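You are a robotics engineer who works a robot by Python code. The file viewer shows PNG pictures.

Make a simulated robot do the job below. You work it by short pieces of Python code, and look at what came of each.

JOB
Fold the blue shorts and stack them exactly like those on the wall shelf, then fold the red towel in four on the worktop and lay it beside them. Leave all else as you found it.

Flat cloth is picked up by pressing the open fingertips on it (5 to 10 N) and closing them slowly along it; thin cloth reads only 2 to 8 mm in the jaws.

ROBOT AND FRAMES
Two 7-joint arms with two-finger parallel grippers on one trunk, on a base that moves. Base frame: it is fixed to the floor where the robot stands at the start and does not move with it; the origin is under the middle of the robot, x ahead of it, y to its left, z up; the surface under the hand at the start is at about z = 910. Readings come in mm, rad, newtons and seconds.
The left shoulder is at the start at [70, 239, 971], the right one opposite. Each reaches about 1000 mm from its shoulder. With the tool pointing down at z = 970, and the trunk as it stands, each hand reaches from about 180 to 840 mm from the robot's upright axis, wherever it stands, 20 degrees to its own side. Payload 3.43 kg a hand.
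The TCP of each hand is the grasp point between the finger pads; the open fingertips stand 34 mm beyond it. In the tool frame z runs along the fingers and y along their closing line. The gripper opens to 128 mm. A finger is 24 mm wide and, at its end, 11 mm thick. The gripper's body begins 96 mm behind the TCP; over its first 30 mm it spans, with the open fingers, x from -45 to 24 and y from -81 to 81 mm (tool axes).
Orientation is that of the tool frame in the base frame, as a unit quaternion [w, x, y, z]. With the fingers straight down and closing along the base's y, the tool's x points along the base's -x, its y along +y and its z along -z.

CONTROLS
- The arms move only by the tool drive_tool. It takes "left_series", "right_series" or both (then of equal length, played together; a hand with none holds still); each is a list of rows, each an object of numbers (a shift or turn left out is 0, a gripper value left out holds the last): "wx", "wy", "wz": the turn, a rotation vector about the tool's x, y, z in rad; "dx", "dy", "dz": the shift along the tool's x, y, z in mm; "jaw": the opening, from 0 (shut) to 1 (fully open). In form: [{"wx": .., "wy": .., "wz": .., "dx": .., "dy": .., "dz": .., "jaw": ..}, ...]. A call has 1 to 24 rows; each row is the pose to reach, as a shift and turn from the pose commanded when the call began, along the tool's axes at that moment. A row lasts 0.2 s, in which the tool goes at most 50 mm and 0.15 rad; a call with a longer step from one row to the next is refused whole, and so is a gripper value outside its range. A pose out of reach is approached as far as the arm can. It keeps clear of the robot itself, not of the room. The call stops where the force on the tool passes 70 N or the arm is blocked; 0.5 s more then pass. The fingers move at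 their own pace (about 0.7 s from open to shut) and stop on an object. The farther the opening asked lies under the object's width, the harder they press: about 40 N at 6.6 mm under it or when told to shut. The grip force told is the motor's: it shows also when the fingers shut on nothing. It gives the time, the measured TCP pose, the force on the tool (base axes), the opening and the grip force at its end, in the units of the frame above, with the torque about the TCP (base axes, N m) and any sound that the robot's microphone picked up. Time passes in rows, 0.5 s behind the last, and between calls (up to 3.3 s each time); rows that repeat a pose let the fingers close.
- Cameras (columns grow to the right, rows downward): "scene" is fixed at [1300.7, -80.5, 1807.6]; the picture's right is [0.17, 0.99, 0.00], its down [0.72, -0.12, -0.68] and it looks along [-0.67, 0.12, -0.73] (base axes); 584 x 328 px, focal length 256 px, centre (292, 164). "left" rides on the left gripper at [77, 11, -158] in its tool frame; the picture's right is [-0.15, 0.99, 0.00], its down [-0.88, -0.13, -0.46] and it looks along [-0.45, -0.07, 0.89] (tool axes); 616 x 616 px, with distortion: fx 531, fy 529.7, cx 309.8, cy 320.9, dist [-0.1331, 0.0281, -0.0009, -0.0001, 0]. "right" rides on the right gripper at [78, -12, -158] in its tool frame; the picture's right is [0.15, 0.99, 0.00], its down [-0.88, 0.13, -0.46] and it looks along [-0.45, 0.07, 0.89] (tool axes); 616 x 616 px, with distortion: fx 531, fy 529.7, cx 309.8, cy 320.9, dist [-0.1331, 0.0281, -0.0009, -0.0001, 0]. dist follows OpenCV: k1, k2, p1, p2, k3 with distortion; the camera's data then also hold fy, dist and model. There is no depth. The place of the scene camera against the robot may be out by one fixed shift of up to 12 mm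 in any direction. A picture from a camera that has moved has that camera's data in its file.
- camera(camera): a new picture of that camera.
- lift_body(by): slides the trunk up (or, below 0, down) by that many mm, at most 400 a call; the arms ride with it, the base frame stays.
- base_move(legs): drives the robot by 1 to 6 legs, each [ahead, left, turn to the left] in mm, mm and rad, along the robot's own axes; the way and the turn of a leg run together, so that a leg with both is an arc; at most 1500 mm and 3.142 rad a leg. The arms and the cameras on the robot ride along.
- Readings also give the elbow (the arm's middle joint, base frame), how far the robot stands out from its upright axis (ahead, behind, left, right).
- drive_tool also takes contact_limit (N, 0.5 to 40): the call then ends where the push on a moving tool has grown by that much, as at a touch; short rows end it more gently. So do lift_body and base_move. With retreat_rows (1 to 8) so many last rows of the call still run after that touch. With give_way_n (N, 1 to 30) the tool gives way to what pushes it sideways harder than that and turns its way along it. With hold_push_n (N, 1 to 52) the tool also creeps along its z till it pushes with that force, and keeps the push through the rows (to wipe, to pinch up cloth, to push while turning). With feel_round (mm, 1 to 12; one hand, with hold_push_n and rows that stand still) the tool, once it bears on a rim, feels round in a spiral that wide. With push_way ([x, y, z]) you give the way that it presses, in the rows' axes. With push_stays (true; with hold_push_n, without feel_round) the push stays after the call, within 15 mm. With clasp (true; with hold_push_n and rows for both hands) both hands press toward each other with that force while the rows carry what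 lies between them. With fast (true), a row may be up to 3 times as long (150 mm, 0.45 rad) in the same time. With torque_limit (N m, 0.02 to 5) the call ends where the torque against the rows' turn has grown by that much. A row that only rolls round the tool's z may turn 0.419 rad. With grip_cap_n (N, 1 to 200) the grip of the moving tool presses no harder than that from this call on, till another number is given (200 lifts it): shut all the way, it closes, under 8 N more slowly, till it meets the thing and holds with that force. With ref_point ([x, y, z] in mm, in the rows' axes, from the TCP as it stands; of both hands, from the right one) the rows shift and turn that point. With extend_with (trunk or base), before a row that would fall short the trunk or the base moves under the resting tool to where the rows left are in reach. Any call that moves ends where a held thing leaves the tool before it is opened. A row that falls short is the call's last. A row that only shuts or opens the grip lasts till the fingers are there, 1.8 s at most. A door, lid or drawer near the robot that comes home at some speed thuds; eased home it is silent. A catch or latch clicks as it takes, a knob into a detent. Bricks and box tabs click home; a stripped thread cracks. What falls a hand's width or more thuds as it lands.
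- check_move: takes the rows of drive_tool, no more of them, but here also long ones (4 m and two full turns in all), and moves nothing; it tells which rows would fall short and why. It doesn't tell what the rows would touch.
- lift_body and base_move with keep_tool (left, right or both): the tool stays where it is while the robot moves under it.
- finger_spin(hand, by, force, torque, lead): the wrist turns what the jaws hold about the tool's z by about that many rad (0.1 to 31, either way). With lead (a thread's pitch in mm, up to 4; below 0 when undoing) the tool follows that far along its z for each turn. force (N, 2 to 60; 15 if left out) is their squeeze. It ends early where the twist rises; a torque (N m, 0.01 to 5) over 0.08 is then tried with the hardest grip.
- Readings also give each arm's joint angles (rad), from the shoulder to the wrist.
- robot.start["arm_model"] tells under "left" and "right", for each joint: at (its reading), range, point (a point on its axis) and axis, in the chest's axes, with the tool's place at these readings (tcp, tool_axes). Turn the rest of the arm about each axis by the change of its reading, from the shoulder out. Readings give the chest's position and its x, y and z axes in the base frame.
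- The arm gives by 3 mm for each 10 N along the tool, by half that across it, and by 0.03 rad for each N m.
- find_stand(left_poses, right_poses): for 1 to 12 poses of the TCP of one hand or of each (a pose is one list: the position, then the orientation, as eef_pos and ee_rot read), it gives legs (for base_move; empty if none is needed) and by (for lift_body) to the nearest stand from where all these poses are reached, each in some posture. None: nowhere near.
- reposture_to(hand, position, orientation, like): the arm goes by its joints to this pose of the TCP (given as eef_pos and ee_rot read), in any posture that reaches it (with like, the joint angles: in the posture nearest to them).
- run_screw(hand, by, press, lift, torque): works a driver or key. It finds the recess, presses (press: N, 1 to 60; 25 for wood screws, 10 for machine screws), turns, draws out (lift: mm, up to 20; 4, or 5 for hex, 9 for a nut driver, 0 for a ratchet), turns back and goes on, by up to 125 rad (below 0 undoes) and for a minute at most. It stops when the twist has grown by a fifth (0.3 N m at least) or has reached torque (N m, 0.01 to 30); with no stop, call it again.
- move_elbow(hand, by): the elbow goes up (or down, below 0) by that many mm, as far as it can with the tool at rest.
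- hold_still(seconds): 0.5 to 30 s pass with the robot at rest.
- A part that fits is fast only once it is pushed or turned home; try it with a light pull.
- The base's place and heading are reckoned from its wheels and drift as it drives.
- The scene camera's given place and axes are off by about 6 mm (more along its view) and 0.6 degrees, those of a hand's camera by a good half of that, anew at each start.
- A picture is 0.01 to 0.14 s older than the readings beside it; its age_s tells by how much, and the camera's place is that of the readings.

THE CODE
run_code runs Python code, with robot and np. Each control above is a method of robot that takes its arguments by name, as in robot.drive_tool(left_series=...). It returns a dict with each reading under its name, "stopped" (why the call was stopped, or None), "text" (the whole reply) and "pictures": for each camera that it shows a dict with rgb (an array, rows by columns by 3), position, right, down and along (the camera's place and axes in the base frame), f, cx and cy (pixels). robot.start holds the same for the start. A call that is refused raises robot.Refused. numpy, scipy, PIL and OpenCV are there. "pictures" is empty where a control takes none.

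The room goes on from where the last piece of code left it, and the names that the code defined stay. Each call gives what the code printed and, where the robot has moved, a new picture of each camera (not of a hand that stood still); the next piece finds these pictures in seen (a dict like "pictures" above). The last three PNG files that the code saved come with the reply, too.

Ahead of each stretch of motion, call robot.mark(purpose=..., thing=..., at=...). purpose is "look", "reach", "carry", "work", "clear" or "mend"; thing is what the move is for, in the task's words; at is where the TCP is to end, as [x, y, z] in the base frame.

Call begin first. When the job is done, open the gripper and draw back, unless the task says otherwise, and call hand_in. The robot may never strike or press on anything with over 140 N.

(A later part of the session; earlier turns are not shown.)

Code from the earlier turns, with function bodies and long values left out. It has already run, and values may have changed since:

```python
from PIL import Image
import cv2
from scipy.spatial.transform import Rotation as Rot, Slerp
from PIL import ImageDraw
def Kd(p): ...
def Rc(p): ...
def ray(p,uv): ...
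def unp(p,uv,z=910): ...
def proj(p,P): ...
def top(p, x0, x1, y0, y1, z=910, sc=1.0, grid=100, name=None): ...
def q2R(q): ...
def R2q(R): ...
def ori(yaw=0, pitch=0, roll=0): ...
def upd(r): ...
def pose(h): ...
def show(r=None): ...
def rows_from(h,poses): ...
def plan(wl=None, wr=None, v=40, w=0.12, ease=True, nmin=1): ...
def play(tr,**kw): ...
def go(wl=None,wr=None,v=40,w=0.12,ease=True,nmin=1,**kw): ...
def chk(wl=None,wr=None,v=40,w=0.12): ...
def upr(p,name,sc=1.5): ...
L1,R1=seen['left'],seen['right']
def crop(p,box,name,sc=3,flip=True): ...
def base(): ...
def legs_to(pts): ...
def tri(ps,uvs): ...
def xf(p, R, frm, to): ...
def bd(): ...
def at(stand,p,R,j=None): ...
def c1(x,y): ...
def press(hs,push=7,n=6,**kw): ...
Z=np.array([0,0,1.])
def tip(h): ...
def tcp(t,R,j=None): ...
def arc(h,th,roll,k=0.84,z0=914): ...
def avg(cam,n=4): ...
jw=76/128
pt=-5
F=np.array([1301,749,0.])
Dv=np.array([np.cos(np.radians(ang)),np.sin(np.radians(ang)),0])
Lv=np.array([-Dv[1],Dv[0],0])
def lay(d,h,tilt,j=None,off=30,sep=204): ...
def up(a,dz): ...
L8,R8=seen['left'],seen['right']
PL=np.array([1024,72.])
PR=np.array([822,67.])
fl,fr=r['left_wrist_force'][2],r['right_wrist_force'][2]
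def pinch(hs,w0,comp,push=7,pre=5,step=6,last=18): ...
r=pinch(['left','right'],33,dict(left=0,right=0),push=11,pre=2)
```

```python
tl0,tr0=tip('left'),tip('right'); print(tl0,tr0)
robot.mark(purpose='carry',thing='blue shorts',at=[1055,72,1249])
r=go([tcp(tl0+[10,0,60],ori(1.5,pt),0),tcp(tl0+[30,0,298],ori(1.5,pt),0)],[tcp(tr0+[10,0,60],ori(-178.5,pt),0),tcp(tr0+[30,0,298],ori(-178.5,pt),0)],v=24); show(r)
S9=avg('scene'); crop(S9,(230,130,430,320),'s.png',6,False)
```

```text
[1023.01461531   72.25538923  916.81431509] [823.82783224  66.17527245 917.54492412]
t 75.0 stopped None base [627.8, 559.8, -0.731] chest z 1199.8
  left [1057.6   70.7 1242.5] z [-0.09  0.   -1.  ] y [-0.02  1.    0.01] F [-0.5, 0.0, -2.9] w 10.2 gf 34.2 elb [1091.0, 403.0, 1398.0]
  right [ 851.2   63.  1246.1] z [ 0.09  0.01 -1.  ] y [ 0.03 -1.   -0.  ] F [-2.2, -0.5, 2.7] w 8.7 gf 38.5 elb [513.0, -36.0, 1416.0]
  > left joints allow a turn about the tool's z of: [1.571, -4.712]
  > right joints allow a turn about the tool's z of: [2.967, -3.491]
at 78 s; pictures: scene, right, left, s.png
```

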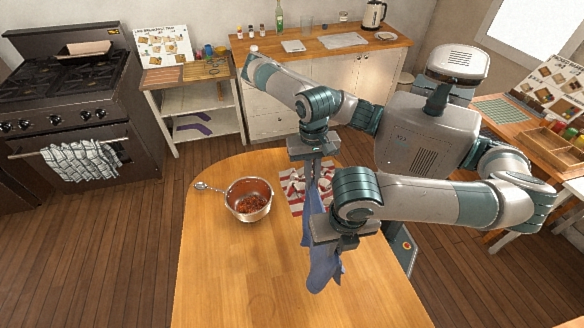

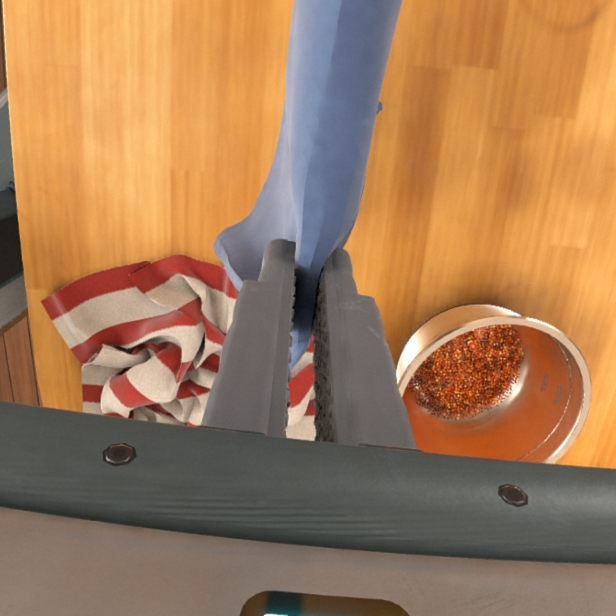

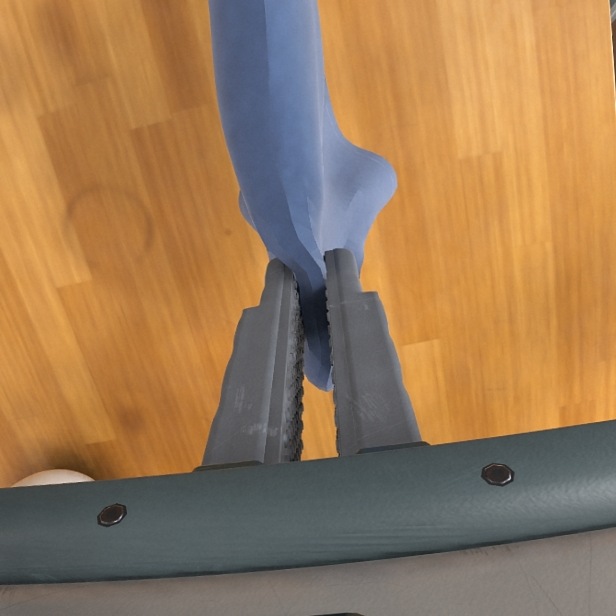

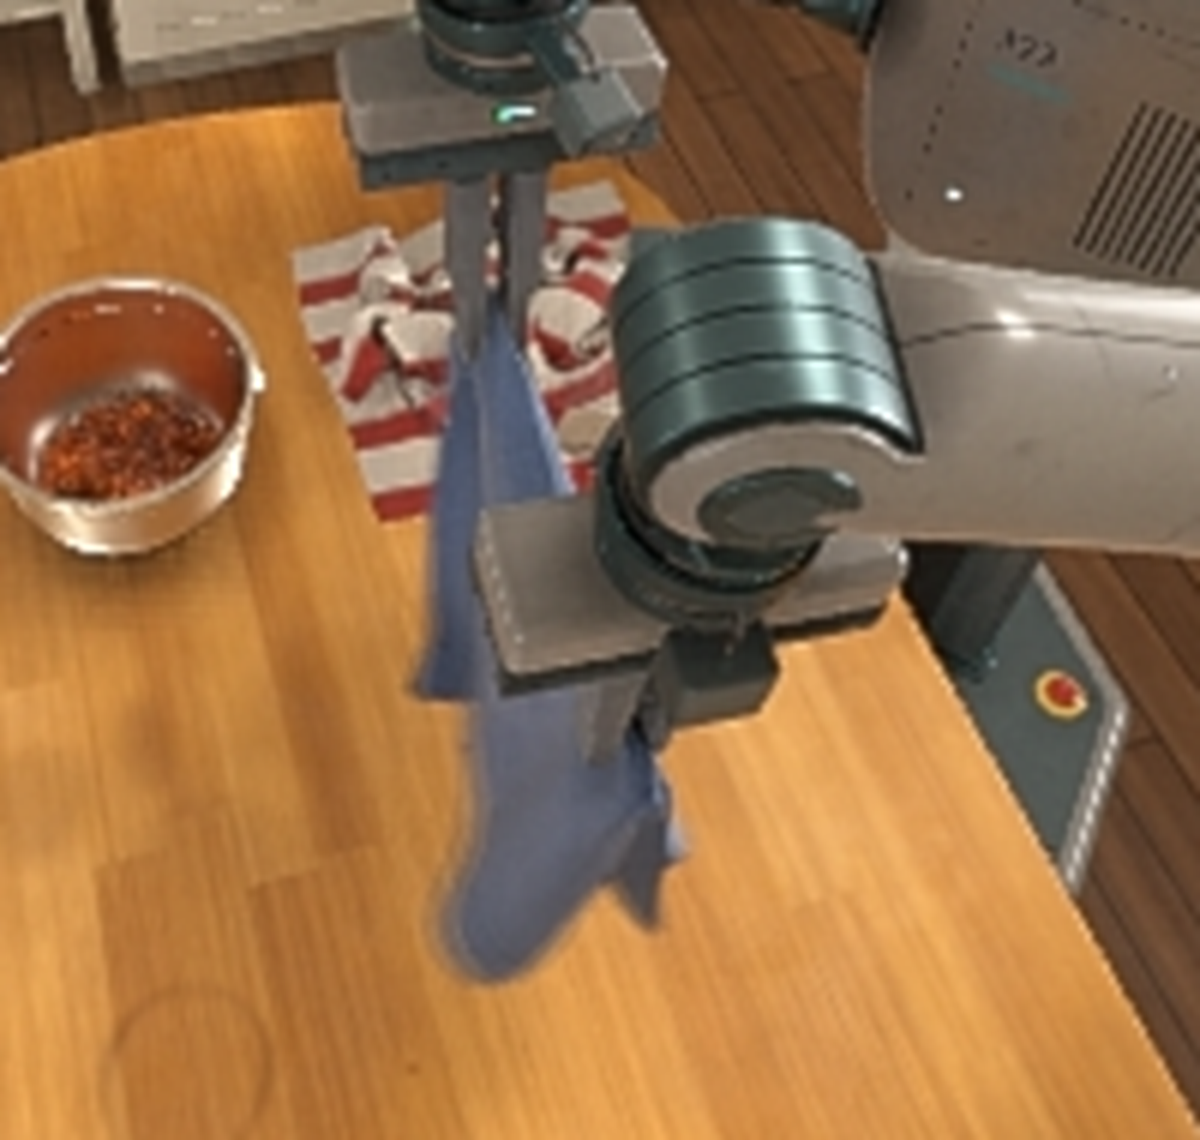

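```python
S3_=(665,578,5)
robot.mark(purpose='carry',thing='blue shorts',at=[1370,725,1250])
r=upd(robot.base_move(legs=legs_to([S3_]))); show(r)
a=lay(70,275,12,0,off=38,sep=202)
mid=(tip('left')+tip('right'))/2; mid2=(a[0][0]+a[1][0])/2
# keep the span while turning
def span(c,hd,tilt,sep=202,j=0,p=pt):
    L_=np.array([np.cos(np.radians(hd)),np.sin(np.radians(hd)),0]); Rt=Rot.from_rotvec(-L_*np.radians(tilt))
    return tcp(c+L_*sep/2,Rt*ori(hd,p),j),tcp(c-L_*sep/2,Rt*ori(hd-180,p),j)
d=tip('left')-tip('right'); h0=np.degrees(np.arctan2(d[1],d[0])); print(h0,np.linalg.norm(d))
c1_=F-Lv*(38+101)+Dv*70+Z*(943+275)
seq=[span(mid+(c1_-mid)*t,h0+(95.4-h0)*t,12*t) for t in(0.25,0.5,0.75,1)]
c=chk([x[0] for x in seq],[x[1] for x in seq],v=25,w=0.08)
if 'every row' in c['text'] and not r['stopped']:
    r=go([x[0] for x in seq],[x[1] for x in seq],v=25,w=0.08); show(r)
```

```text
t 81.4 stopped None base [664.6, 577.3, 0.08] chest z 1199.8
  left [1316.9  554.9 1242.5] z [-0.07 -0.06 -1.  ] y [-0.74  0.67  0.01] F [-0.5, 0.1, -2.5] w 9.9 gf 32.3 elb [1097.0, 807.0, 1398.0]
  right [1180.6  399.5 1245.5] z [ 0.05  0.07 -1.  ] y [ 0.74 -0.67 -0.01] F [-0.9, -2.2, 3.2] w 8.1 gf 36.3 elb [1021.0, 85.0, 1416.0]
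48.751805124888484 200.67762220974083
12 rows: every row is in reach
t 85.1 stopped None base [664.6, 577.3, 0.08] chest z 1199.7
  left [1366.3  720.6 1251. ] z [ 0.21 -0.07 -0.97] y [-0.97 -0.09 -0.21] F [0.2, -1.5, -3.2] w 8.4 gf 26.1 elb [1059.0, 957.0, 1423.0]
  right [1386.5  513.7 1250.5] z [ 0.19  0.1  -0.98] y [0.97 0.09 0.2 ] F [-0.5, -0.9, 2.6] w 7.4 gf 34.1 elb [1125.0, 240.0, 1392.0]
  > left joints allow a turn about the tool's z of: [2.269, -4.014]
  > right joints allow a turn about the tool's z of: [4.014, -2.269]
at 85 s; pictures: scene, right, left
```

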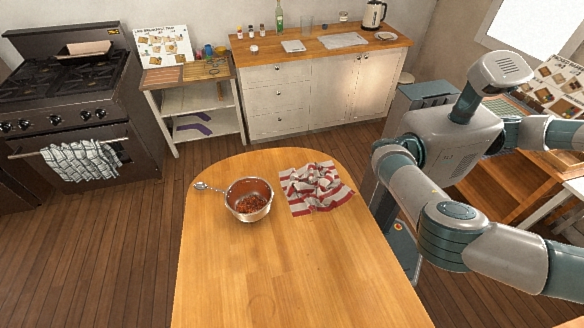

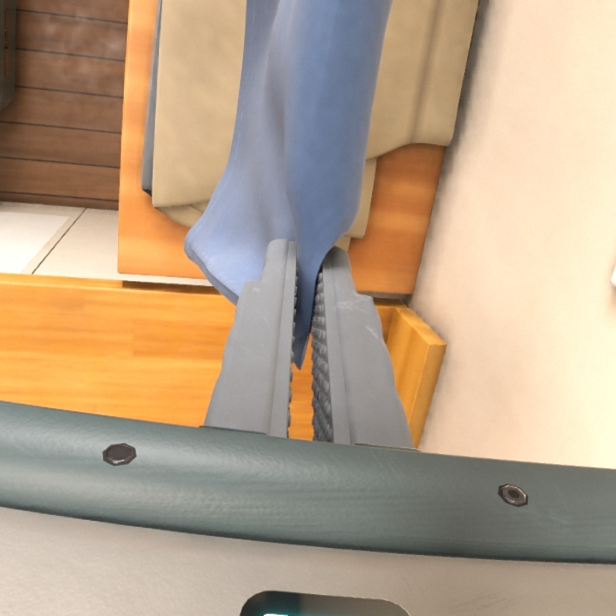

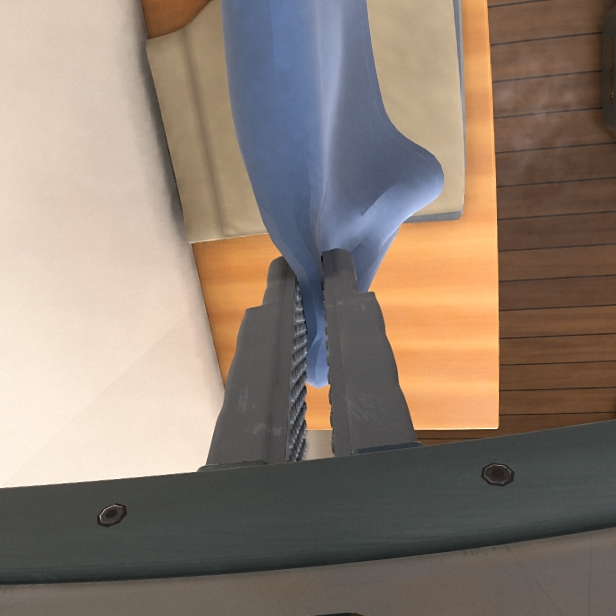

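```python
L9,R9=seen['left'],seen['right']
print('L: foldL,waistL,waistR',unp(L9,[(463,210),(189,243),(146,41)],944).round(1))
print('R: foldR,waistR',unp(R9,[(153,207),(451,145)],942).round(1))
print('tri waistR',tri([L9,R9],[(146,41),(451,145)]))
print('shelf L',unp(L9,[(498,429),(191,244)],910).round(1),'shelf R',unp(R9,[(117,273),(412,295)],910).round(1))
print(tip('left'),tip('right'))
top(L9,1230,1650,400,1050,z=944,sc=1.6,grid=50,name='tl.png');top(R9,1230,1650,300,800,z=944,sc=1.6,grid=50,name='tr.png')
```

```text
L: foldL,waistL,waistR [[1302.   747.4  944. ]
 [1560.3  777.2  944. ]
 [1576.6  590.8  944. ]]
R: foldR,waistR [[1325.   474.3  942. ]
 [1577.6  584.5  942. ]]
tri waistR (array([1597.7,  585.5,  903.9]), array([0.4, 0.4]))
shelf L [[1249.6  991.4  910. ]
 [1575.2  787.4  910. ]] shelf R [[1299.6  398.7  910. ]
 [1603.1  424.8  910. ]]
[1373.57316136  718.12766086 1217.87918082] [1393.06999379  517.14713587 1217.31939669]
at 85 s; pictures: tl.png, tr.png
```

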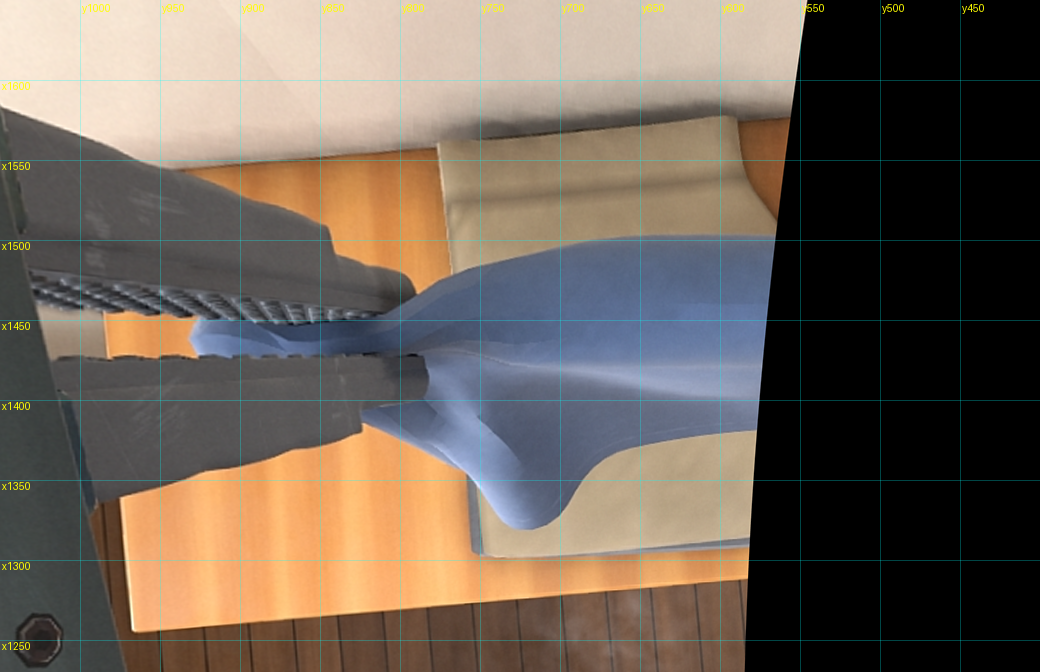

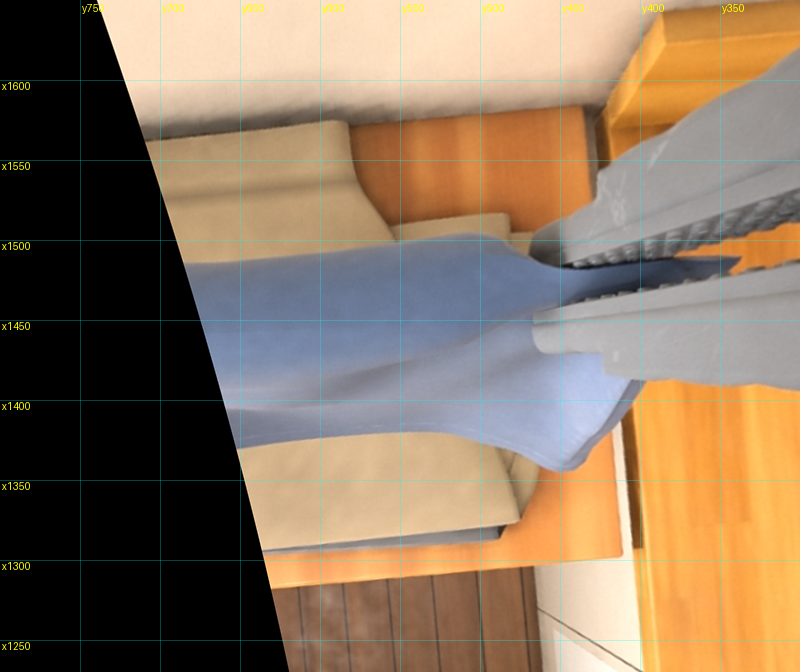

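```python
F=np.array([1302,747,0.])
def L_(d,h,tilt,j=0,p=-2.5,sep=201): return span(F-Lv*(38+100.5)+Dv*d+Z*(943+h),95.2,tilt,sep,j,p)
print(unp(S9,[(311,292)],985),unp(S9,[(311,292)],965))
seq=[L_(150,266,28),L_(220,252,40),L_(238,236,42),L_(234,224,42),L_(215,204,43),L_(201,180,44)]
c=chk([x[0] for x in seq],[x[1] for x in seq],v=18,w=0.08)
if 'every row' in c['text']:
    robot.mark(purpose='carry',thing='blue shorts',at=[float(x) for x in seq[-1][0][0]])
    r=go([x[0] for x in seq],[x[1] for x in seq],v=18,w=0.08); show(r)
```

```text
[[1070.91719835   16.62354389  985.        ]] [[1065.33045384   18.98492352  965.        ]]
14 rows: every row is in reach
t 90.6 stopped None base [664.6, 577.3, 0.08] chest z 1199.6
  left [1482.5  728.2 1147.4] z [ 0.69  0.02 -0.72] y [-0.72 -0.06 -0.69] F [-0.5, 0.5, -3.1] w 8.1 gf 25.6 elb [1082.0, 964.0, 1376.0]
  right [1500.8  525.3 1148.1] z [ 0.69  0.11 -0.72] y [0.72 0.07 0.69] F [0.4, -1.1, 2.2] w 7.4 gf 33.0 elb [1143.0, 219.0, 1336.0]
  > left joints allow a turn about the tool's z of: [2.618, -3.491]
  > right joints allow a turn about the tool's z of: [4.014, -2.618]
at 91 s; pictures: scene, right, left
```

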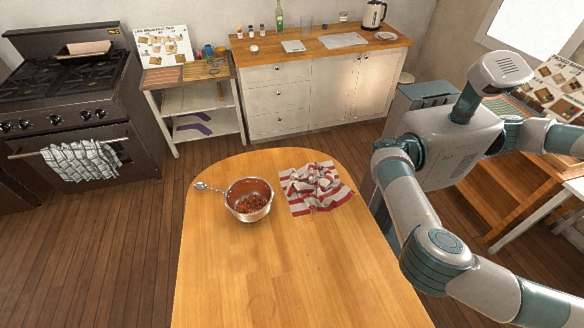

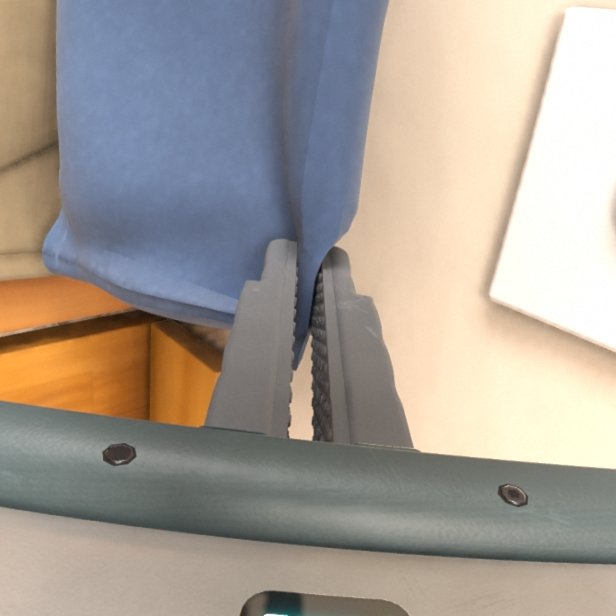

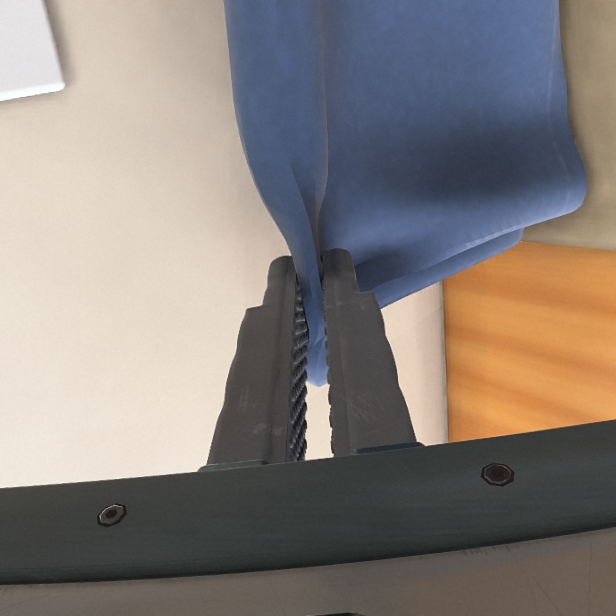

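```python
La,Ra=seen['left'],seen['right']
def sd(P): P=np.atleast_2d(P); return np.c_[(P-F)@Dv,(P-F)@Lv,P[:,2]-943].round()
for z in(945,960):
    print(z,sd(unp(La,[(559,10),(567,100),(586,190),(522,235)],z)).tolist(),sd(unp(Ra,[(55,10),(60,200),(44,260)],z)).tolist())
print(sd(tip('left')),sd(tip('right')))
```

```text
945 [[172.0, -129.0, 2.0], [168.0, -82.0, 2.0], [156.0, -33.0, 2.0], [194.0, -2.0, 2.0]] [[169.0, -148.0, 2.0], [171.0, -250.0, 2.0], [160.0, -286.0, 2.0]]
960 [[166.0, -128.0, 17.0], [162.0, -84.0, 17.0], [151.0, -37.0, 17.0], [188.0, -7.0, 17.0]] [[164.0, -149.0, 17.0], [166.0, -246.0, 17.0], [155.0, -280.0, 17.0]]
[[201. -37. 180.]] [[ 201. -238.  181.]]
at 91 s; pictures: none, as the robot has not moved
```

```python
def L_(d,h,tilt,j=0,p=-2.5,sep=201,s=0): return span(F-Lv*(38+100.5-s)+Dv*d+Z*(943+h),95.2,tilt,sep,j,p)
seq=[L_(188,167,46),L_(176,152,48,s=10),L_(170,142,49,s=-10),L_(165,134,50,s=0)]
robot.mark(purpose='carry',thing='blue shorts',at=[float(x) for x in seq[-1][0][0]])
r=go([x[0] for x in seq],[x[1] for x in seq],v=11,w=0.08); show(r)
```

```text
t 94.2 stopped None base [664.6, 577.3, 0.08] chest z 1199.1
  left [1444.5  723.7 1099. ] z [ 0.77  0.02 -0.64] y [-0.64 -0.06 -0.77] F [-0.1, 0.2, -2.7] w 8.1 gf 25.1 elb [1080.0, 985.0, 1362.0]
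  right [1463.2  519.9 1099. ] z [ 0.76  0.12 -0.64] y [0.64 0.06 0.77] F [-0.1, -1.3, 2.3] w 7.4 gf 33.1 elb [1140.0, 189.0, 1309.0]
  > left joints allow a turn about the tool's z of: [3.316, -3.84]
  > right joints allow a turn about the tool's z of: [4.014, -3.316]
at 94 s; pictures: scene, right, left
```

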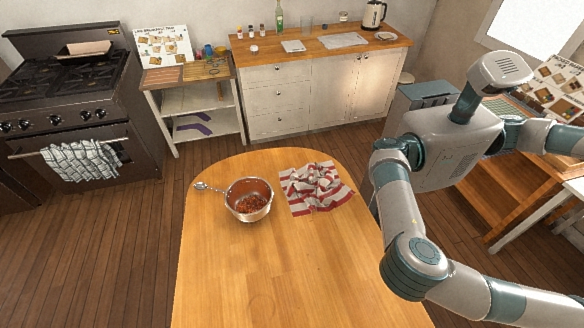

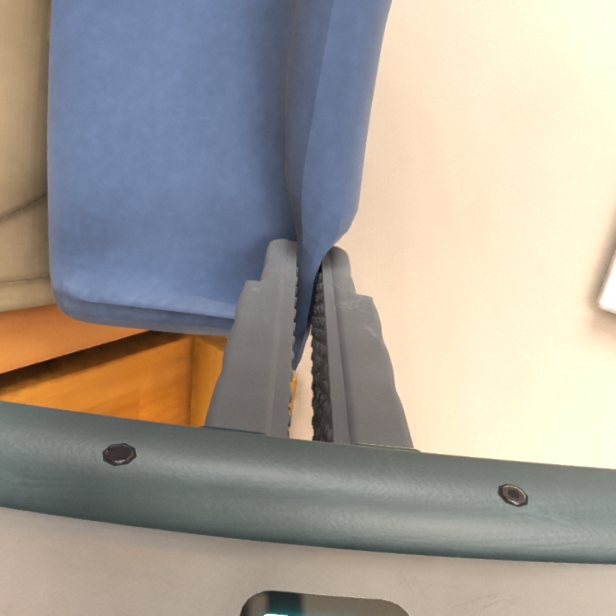

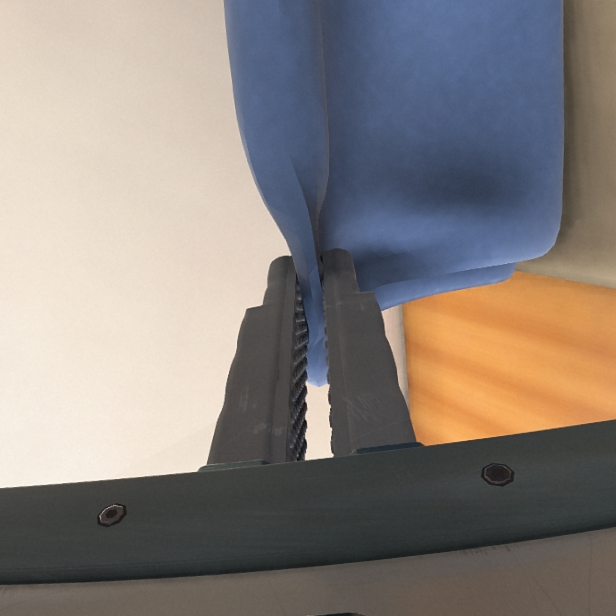

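```python
Lb,Rb=seen['left'],seen['right']
for z in(945,960):
    print(z,sd(unp(Lb,[(563,10),(564,100),(560,220),(513,275)],z)).tolist(),sd(unp(Rb,[(50,10),(47,150),(52,290)],z)).tolist())
print(sd(tip('left')),sd(tip('right')))
seq=[L_(138,108,52),L_(100,76,54),L_(62,45,57),L_(32,22,58)]
chk([x[0] for x in seq]+[L_(-30,55,58)[0]],[x[1] for x in seq]+[L_(-30,55,58)[1]],v=14,w=0.08)
```

```text
945 [[130.0, -127.0, 2.0], [129.0, -88.0, 2.0], [130.0, -31.0, 2.0], [157.0, 3.0, 2.0]] [[127.0, -153.0, 2.0], [125.0, -214.0, 2.0], [124.0, -284.0, 2.0]]
960 [[122.0, -126.0, 17.0], [122.0, -89.0, 17.0], [123.0, -36.0, 17.0], [148.0, -3.0, 17.0]] [[119.0, -154.0, 17.0], [118.0, -211.0, 17.0], [117.0, -277.0, 17.0]]
[[166. -38. 134.]] [[ 165. -240.  134.]]
19 rows: every row is in reach
at 96 s; pictures: scene
```

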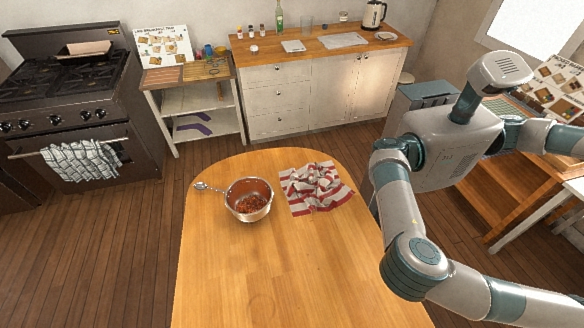

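```python
def onwall(p,uv,d):
    r_=ray(p,uv); o=np.array(p['position']); t=(d-(o-F)@Dv)/(r_@Dv); return o+r_*t[:,None]
for d in(262,270):
    print(d,'Ra',sd(onwall(Ra,[(490,296),(566,8)],d)).tolist(),'La',sd(onwall(La,[(64,87)],d)).tolist(),'Rb',sd(onwall(Rb,[(598,303)],d)).tolist(),'L1',sd(onwall(L1,[(252,279),(305,275),(311,329),(257,334),(282,304)],d)).tolist())
X,e=tri([Ra,La],[(566,8),(64,87)]); print(sd(X),e)
print('wall foot',sd(unp(La,[(444,300),(448,430)],910)).tolist(),sd(unp(Lb,[(404,320),(411,410)],910)).tolist())
print('model waist',sd(unp(L9,[(189,243),(146,41)],944)).tolist(),sd(unp(R9,[(451,145)],944)).tolist())
```

```text
262 Ra [[262.0, -239.0, 228.0], [262.0, -128.0, 227.0]] La [[262.0, -122.0, 230.0]] Rb [[262.0, -239.0, 224.0]] L1 [[262.0, -242.0, 237.0], [262.0, -126.0, 238.0], [262.0, -128.0, 356.0], [262.0, -245.0, 353.0], [262.0, -184.0, 296.0]]
270 Ra [[270.0, -242.0, 224.0], [270.0, -126.0, 223.0]] La [[270.0, -123.0, 226.0]] Rb [[270.0, -241.0, 223.0]] L1 [[270.0, -240.0, 236.0], [270.0, -123.0, 237.0], [270.0, -125.0, 355.0], [270.0, -244.0, 353.0], [270.0, -182.0, 295.0]]
[[ 282. -124.  220.]] [1.6 1.6]
wall foot [[276.0, 72.0, -33.0], [278.0, 205.0, -33.0]] [[276.0, 75.0, -33.0], [275.0, 163.0, -33.0]]
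model waist [[260.0, 6.0, 1.0], [259.0, -181.0, 1.0]] [[258.0, -188.0, 1.0]]
at 96 s; pictures: none, as the robot has not moved
```

```python
seq=[L_(192,178,50),L_(222,232,51),L_(246,241,52),L_(254,236,52),L_(255,222,52),L_(257,204,52),L_(248,182,52)]
robot.mark(purpose='mend',thing='blue shorts',at=[float(x) for x in seq[-1][0][0]])
r=go([x[0] for x in seq],[x[1] for x in seq],v=12,w=0.08); show(r)
```

```text
t 100.1 stopped None base [664.6, 577.3, 0.08] chest z 1200.0
  left [1525.7  731.6 1146.3] z [ 0.79  0.03 -0.61] y [-0.61 -0.06 -0.79] F [-0.6, 0.8, -2.3] w 8.1 gf 25.4 elb [1092.0, 952.0, 1364.1]
  right [1543.8  529.1 1145.9] z [ 0.78  0.12 -0.61] y [0.61 0.06 0.79] F [-0.1, -1.1, 2.0] w 7.4 gf 33.1 elb [1152.0, 230.0, 1320.0]
  > left joints allow a turn about the tool's z of: [2.967, -4.014]
  > right joints allow a turn about the tool's z of: [4.014, -2.793]
at 100 s; pictures: scene, right, left
```

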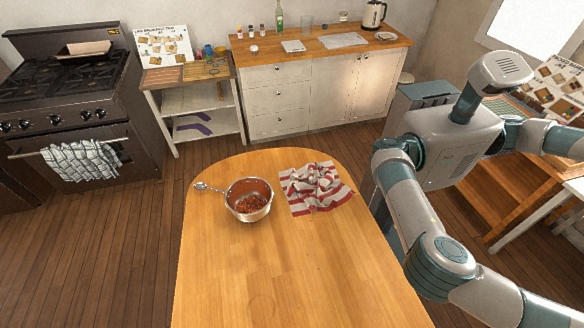

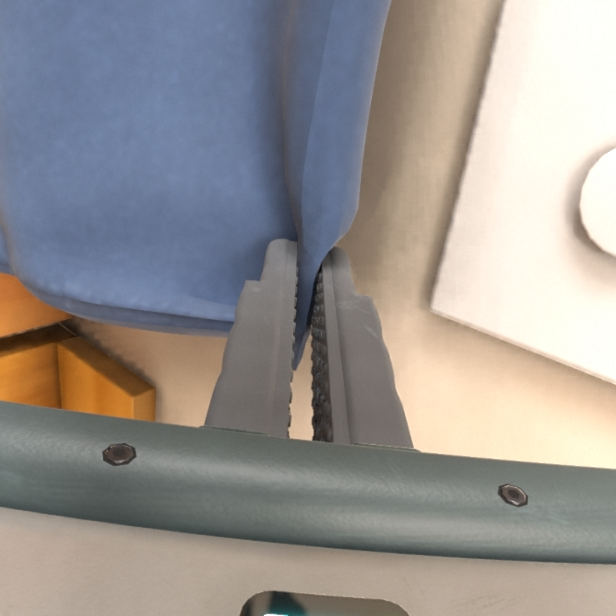

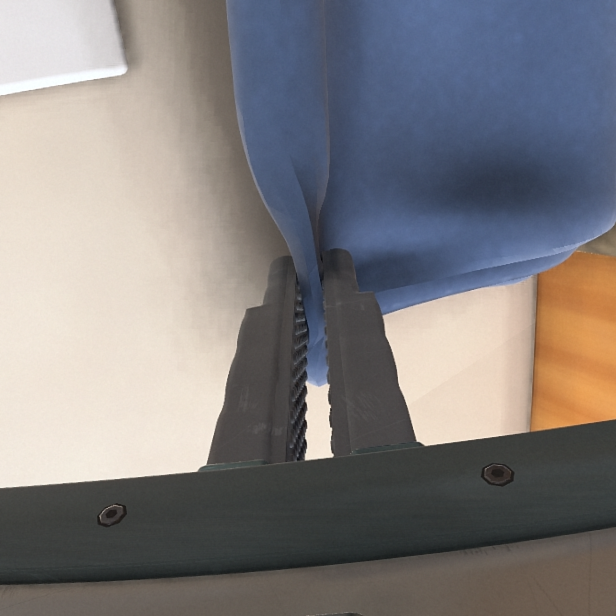

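```python
seq=[L_(215,170,51),L_(190,152,50),L_(165,134,50)]
robot.mark(purpose='carry',thing='blue shorts',at=[float(x) for x in seq[-1][0][0]])
r=go([x[0] for x in seq],[x[1] for x in seq],v=13,w=0.08); show(r)
```

```text
t 102.5 stopped None base [664.6, 577.3, 0.08] chest z 1200.4
  left [1443.9  723.5 1099.2] z [ 0.77  0.03 -0.64] y [-0.64 -0.06 -0.77] F [-0.2, 0.9, -2.3] w 8.1 gf 24.9 elb [1080.0, 983.0, 1366.0]
  right [1463.   520.8 1098.7] z [ 0.76  0.11 -0.64] y [0.64 0.06 0.77] F [0.2, -1.2, 2.5] w 7.4 gf 32.7 elb [1141.0, 190.0, 1312.0]
  > left joints allow a turn about the tool's z of: [3.316, -3.84]
  > right joints allow a turn about the tool's z of: [4.014, -3.316]
at 103 s; pictures: scene, right, left
```

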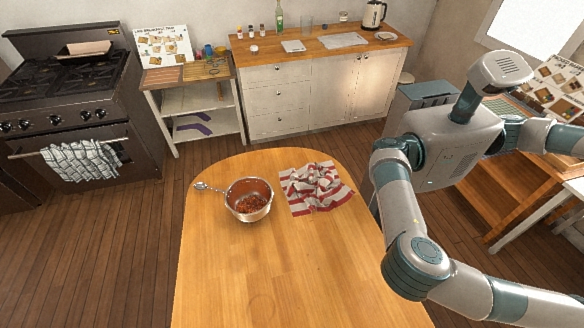

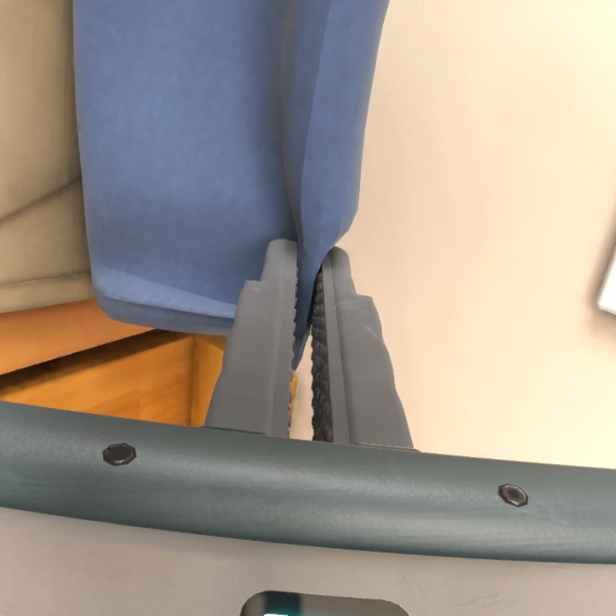

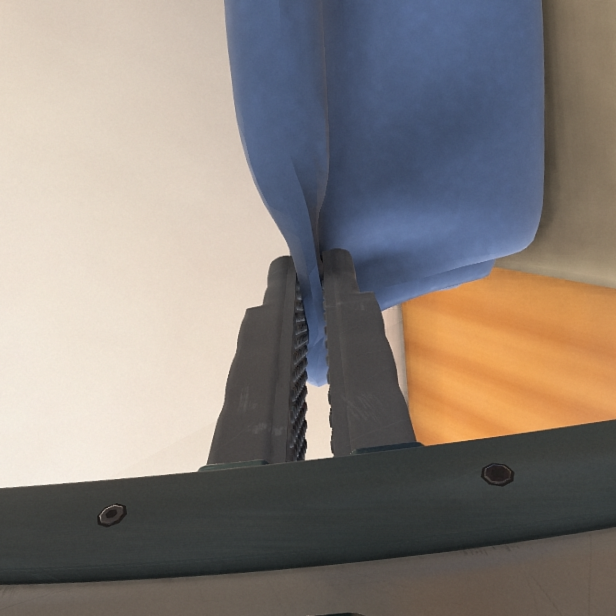

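```python
seq=[L_(135,108,52),L_(95,76,54),L_(55,45,57),L_(24,25,58)]
robot.mark(purpose='carry',thing='blue shorts',at=[float(x) for x in seq[-1][0][0]])
r=go([x[0] for x in seq],[x[1] for x in seq],v=15,w=0.08); show(r)
```

```text
t 106.1 stopped None base [664.6, 577.3, 0.08] chest z 1199.7
  left [1300.2  710.5  986.3] z [ 0.85  0.03 -0.53] y [-0.53 -0.04 -0.85] F [0.9, 0.5, -2.2] w 7.8 gf 24.4 elb [1101.0, 991.0, 1291.0]
  right [1319.7  507.2  986.4] z [ 0.84  0.12 -0.53] y [0.53 0.05 0.85] F [1.6, -0.8, 2.3] w 7.4 gf 33.2 elb [1143.0, 160.0, 1227.0]
  > left joints allow a turn about the tool's z of: [4.014, -3.142]
  > right joints allow a turn about the tool's z of: [3.142, -3.84]
at 106 s; pictures: scene, right, left
```

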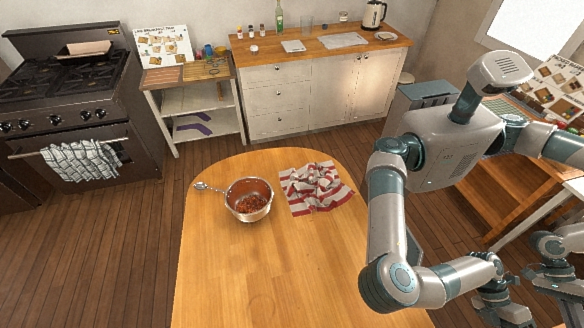

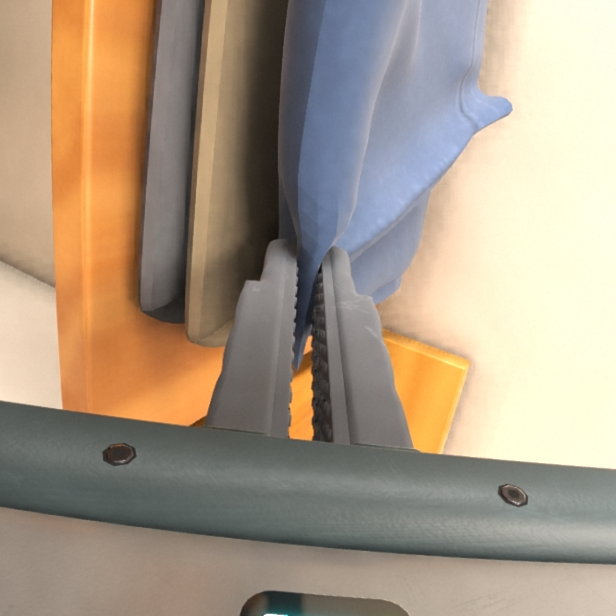

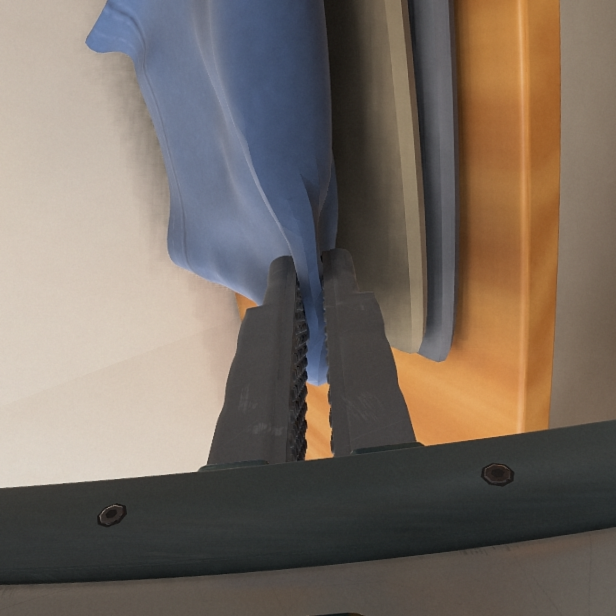

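```python
Lc,Rc_=seen['left'],seen['right']
X,e=tri([Rc_,Lc],[(511,107),(87,42)]); print(sd(X),e)
X,e=tri([Rc_,Lc],[(478,131),(133,57)]); print(sd(X),e)
for z in(955,965): print(z,sd(unp(Lc,[(170,258),(170,200),(180,200)],z)).tolist(),sd(unp(Rc_,[(487,10),(478,10),(398,290)],z)).tolist())
def upright(p,name,az,el,fov=70,size=1000):
    # virtual level camera at the same place
    a=np.array([np.cos(np.radians(el))*np.cos(np.radians(az)),np.cos(np.radians(el))*np.sin(np.radians(az)),np.sin(np.radians(el))])
    rt=np.cross(a,Z); rt/=np.linalg.norm(rt); dn=np.cross(a,rt); f=size/2/np.tan(np.radians(fov/2))
    u,v=np.meshgrid(np.arange(size)-size/2,np.arange(size*3//4)-size*3/8)
    P=p['position']+500*(a+u.reshape(-1,1)/f*rt+v.reshape(-1,1)/f*dn)
    m=proj(p,P).astype(np.float32)
    Image.fromarray(cv2.remap(p['rgb'],m[:,0].reshape(u.shape),m[:,1].reshape(u.shape),cv2.INTER_CUBIC)).save(name)
upright(Lc,'l.png',15,-22,55); upright(Rc_,'r.png',-5,-22,55)
```

```text
[[ 242. -161.   40.]] [1.9 1.9]
[[ 675. -193.  -96.]] [5.9 5.9]
955 [[288.0, 8.0, 12.0], [243.0, -46.0, 12.0], [218.0, -48.0, 12.0]] [[224.0, -106.0, 12.0], [205.0, -110.0, 12.0], [171.0, -287.0, 12.0]]
965 [[247.0, -3.0, 22.0], [207.0, -52.0, 22.0], [184.0, -54.0, 22.0]] [[190.0, -112.0, 22.0], [172.0, -115.0, 22.0], [141.0, -276.0, 22.0]]
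at 106 s; pictures: l.png, r.png
```

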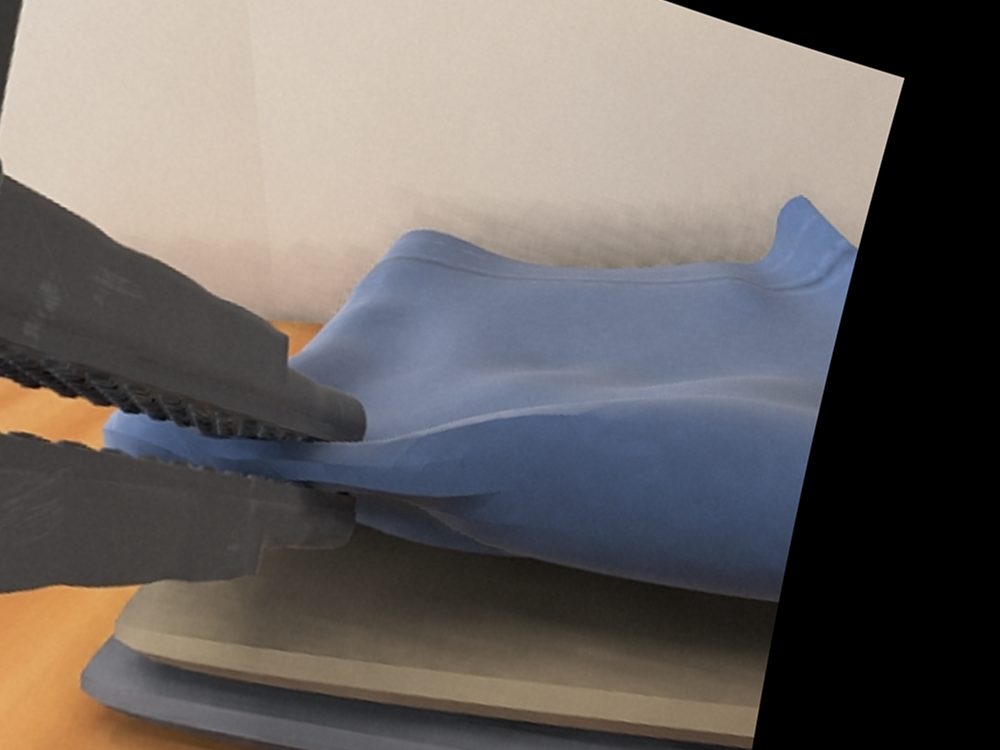

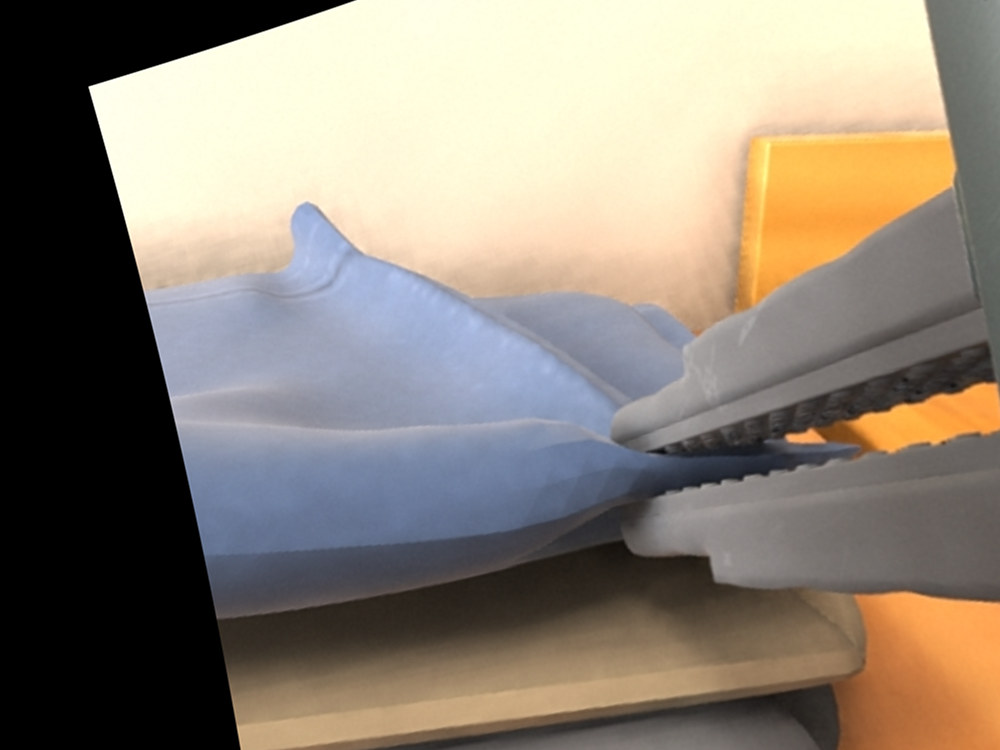

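```python
jo=26/128
seq=[L_(22,22,58),L_(22,27,58,j=jo),L_(5,27,58,j=jo),L_(-22,30,58,j=jo),L_(-40,70,50,j=jo,sep=215)]
wl=[x[0] for x in seq]+[tcp(F+Dv*(-20)+Lv*(-60)+Z*(943+200),ori(20,8),jo)]
wr=[x[1] for x in seq]+[tcp(F+Dv*(20)+Lv*(-310)+Z*(943+170),ori(-5,8),jo)]
c=chk(wl,wr,v=25)
robot.mark(purpose='clear',thing='blue shorts',at=[float(x) for x in wl[-1][0]])
if 'every row' in c['text']:
    r=go(wl[:4],wr[:4],v=9); show(r)
    r=go(wl[4:],wr[4:],v=30); show(r)
```

```text
18 rows: every row is in reach
t 109.1 stopped None base [664.6, 577.3, 0.08] chest z 1197.0
  left [1256.2  706.1  990.5] z [ 0.85  0.03 -0.53] y [-0.53 -0.06 -0.85] F [-0.3, 1.7, -2.5] w 26.0 gf 0.1 elb [1104.0, 985.0, 1290.0]
  right [1273.5  502.3  990.1] z [ 0.84  0.11 -0.53] y [0.53 0.05 0.85] F [0.8, -1.7, 2.8] w 26.4 gf 0.1 elb [1144.0, 163.0, 1225.0]
  > left joints allow a turn about the tool's z of: [4.014, -2.967]
  > right joints allow a turn about the tool's z of: [2.967, -3.84]
t 113.2 stopped None base [664.6, 577.3, 0.08] chest z 1200.4
  left [1283.4  682.2 1176.5] z [ 0.13  0.05 -0.99] y [-0.34  0.94  0.  ] F [0.8, 0.1, -0.7] w 26.0 gf 0.2 elb [1055.0, 949.0, 1433.0]
  right [1345.6  439.8 1146.7] z [ 0.14 -0.   -0.99] y [0.09 1.   0.01] F [-0.9, -0.6, 0.8] w 26.4 gf 0.1 elb [1105.0, 169.0, 1379.0]
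  > left joints allow a turn about the tool's z of: [1.222, -5.061]
  > right joints allow a turn about the tool's z of: [5.236, -0.873]
at 113 s; pictures: scene, right, left
```

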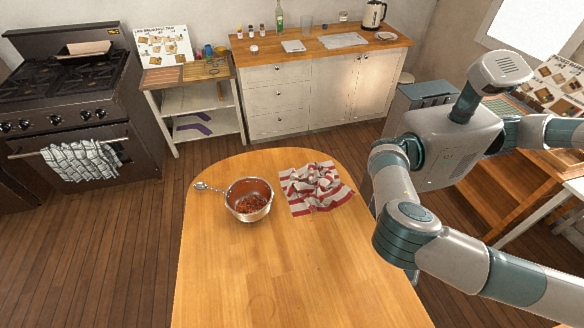

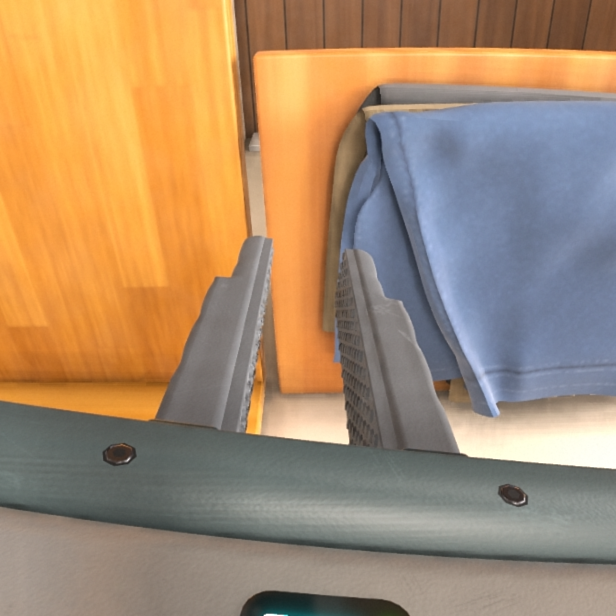

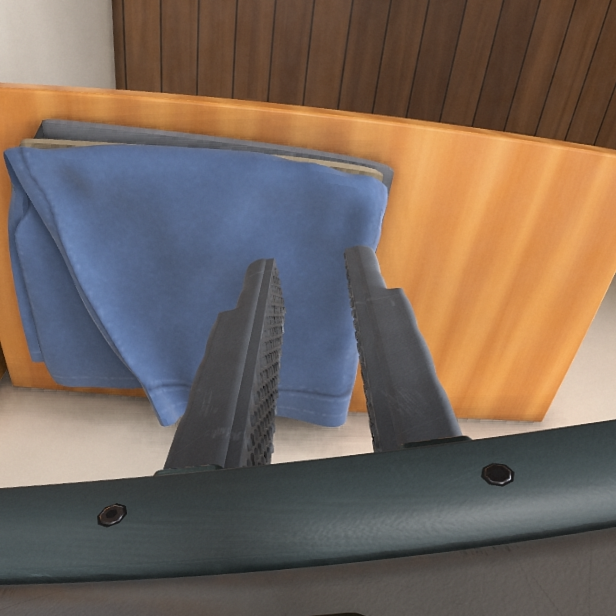

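```python
Ld,Rd=seen['left'],seen['right']
model=np.array([(1302,747),(1325,478),(1470,528),(1540,586),(1578,590),(1560,777),(1302,747)])
model2=np.array([(1340,472),(1512,468),(1520,488),(1512,562)])
for p,n in((Ld,'tl.png'),(Rd,'tr.png')):
    I=top(p,1250,1650,380,830,z=957,sc=2.2,grid=50); D=ImageDraw.Draw(I)
    for m in(model,model2): D.line([((830-y)*2.2,(1650-x)*2.2) for x,y in m],fill=(255,0,0),width=1)
    I.save(n)
X,e=tri([Rd,Ld],[(497,416),(163,426)]); print('corner',sd(X),e)
X,e=tri([Rd,Ld],[(368,119),(4,152)]); print('front right',sd(X),e)
St=avg('scene'); top(St,430,820,-60,350,z=912,sc=2.5,grid=50,name='top.png')
```

```text
corner [[ 233. -166.   45.]] [2.7 2.7]
front right [[   2. -276.   13.]] [2.2 2.2]
at 113 s; pictures: tl.png, tr.png, top.png
```

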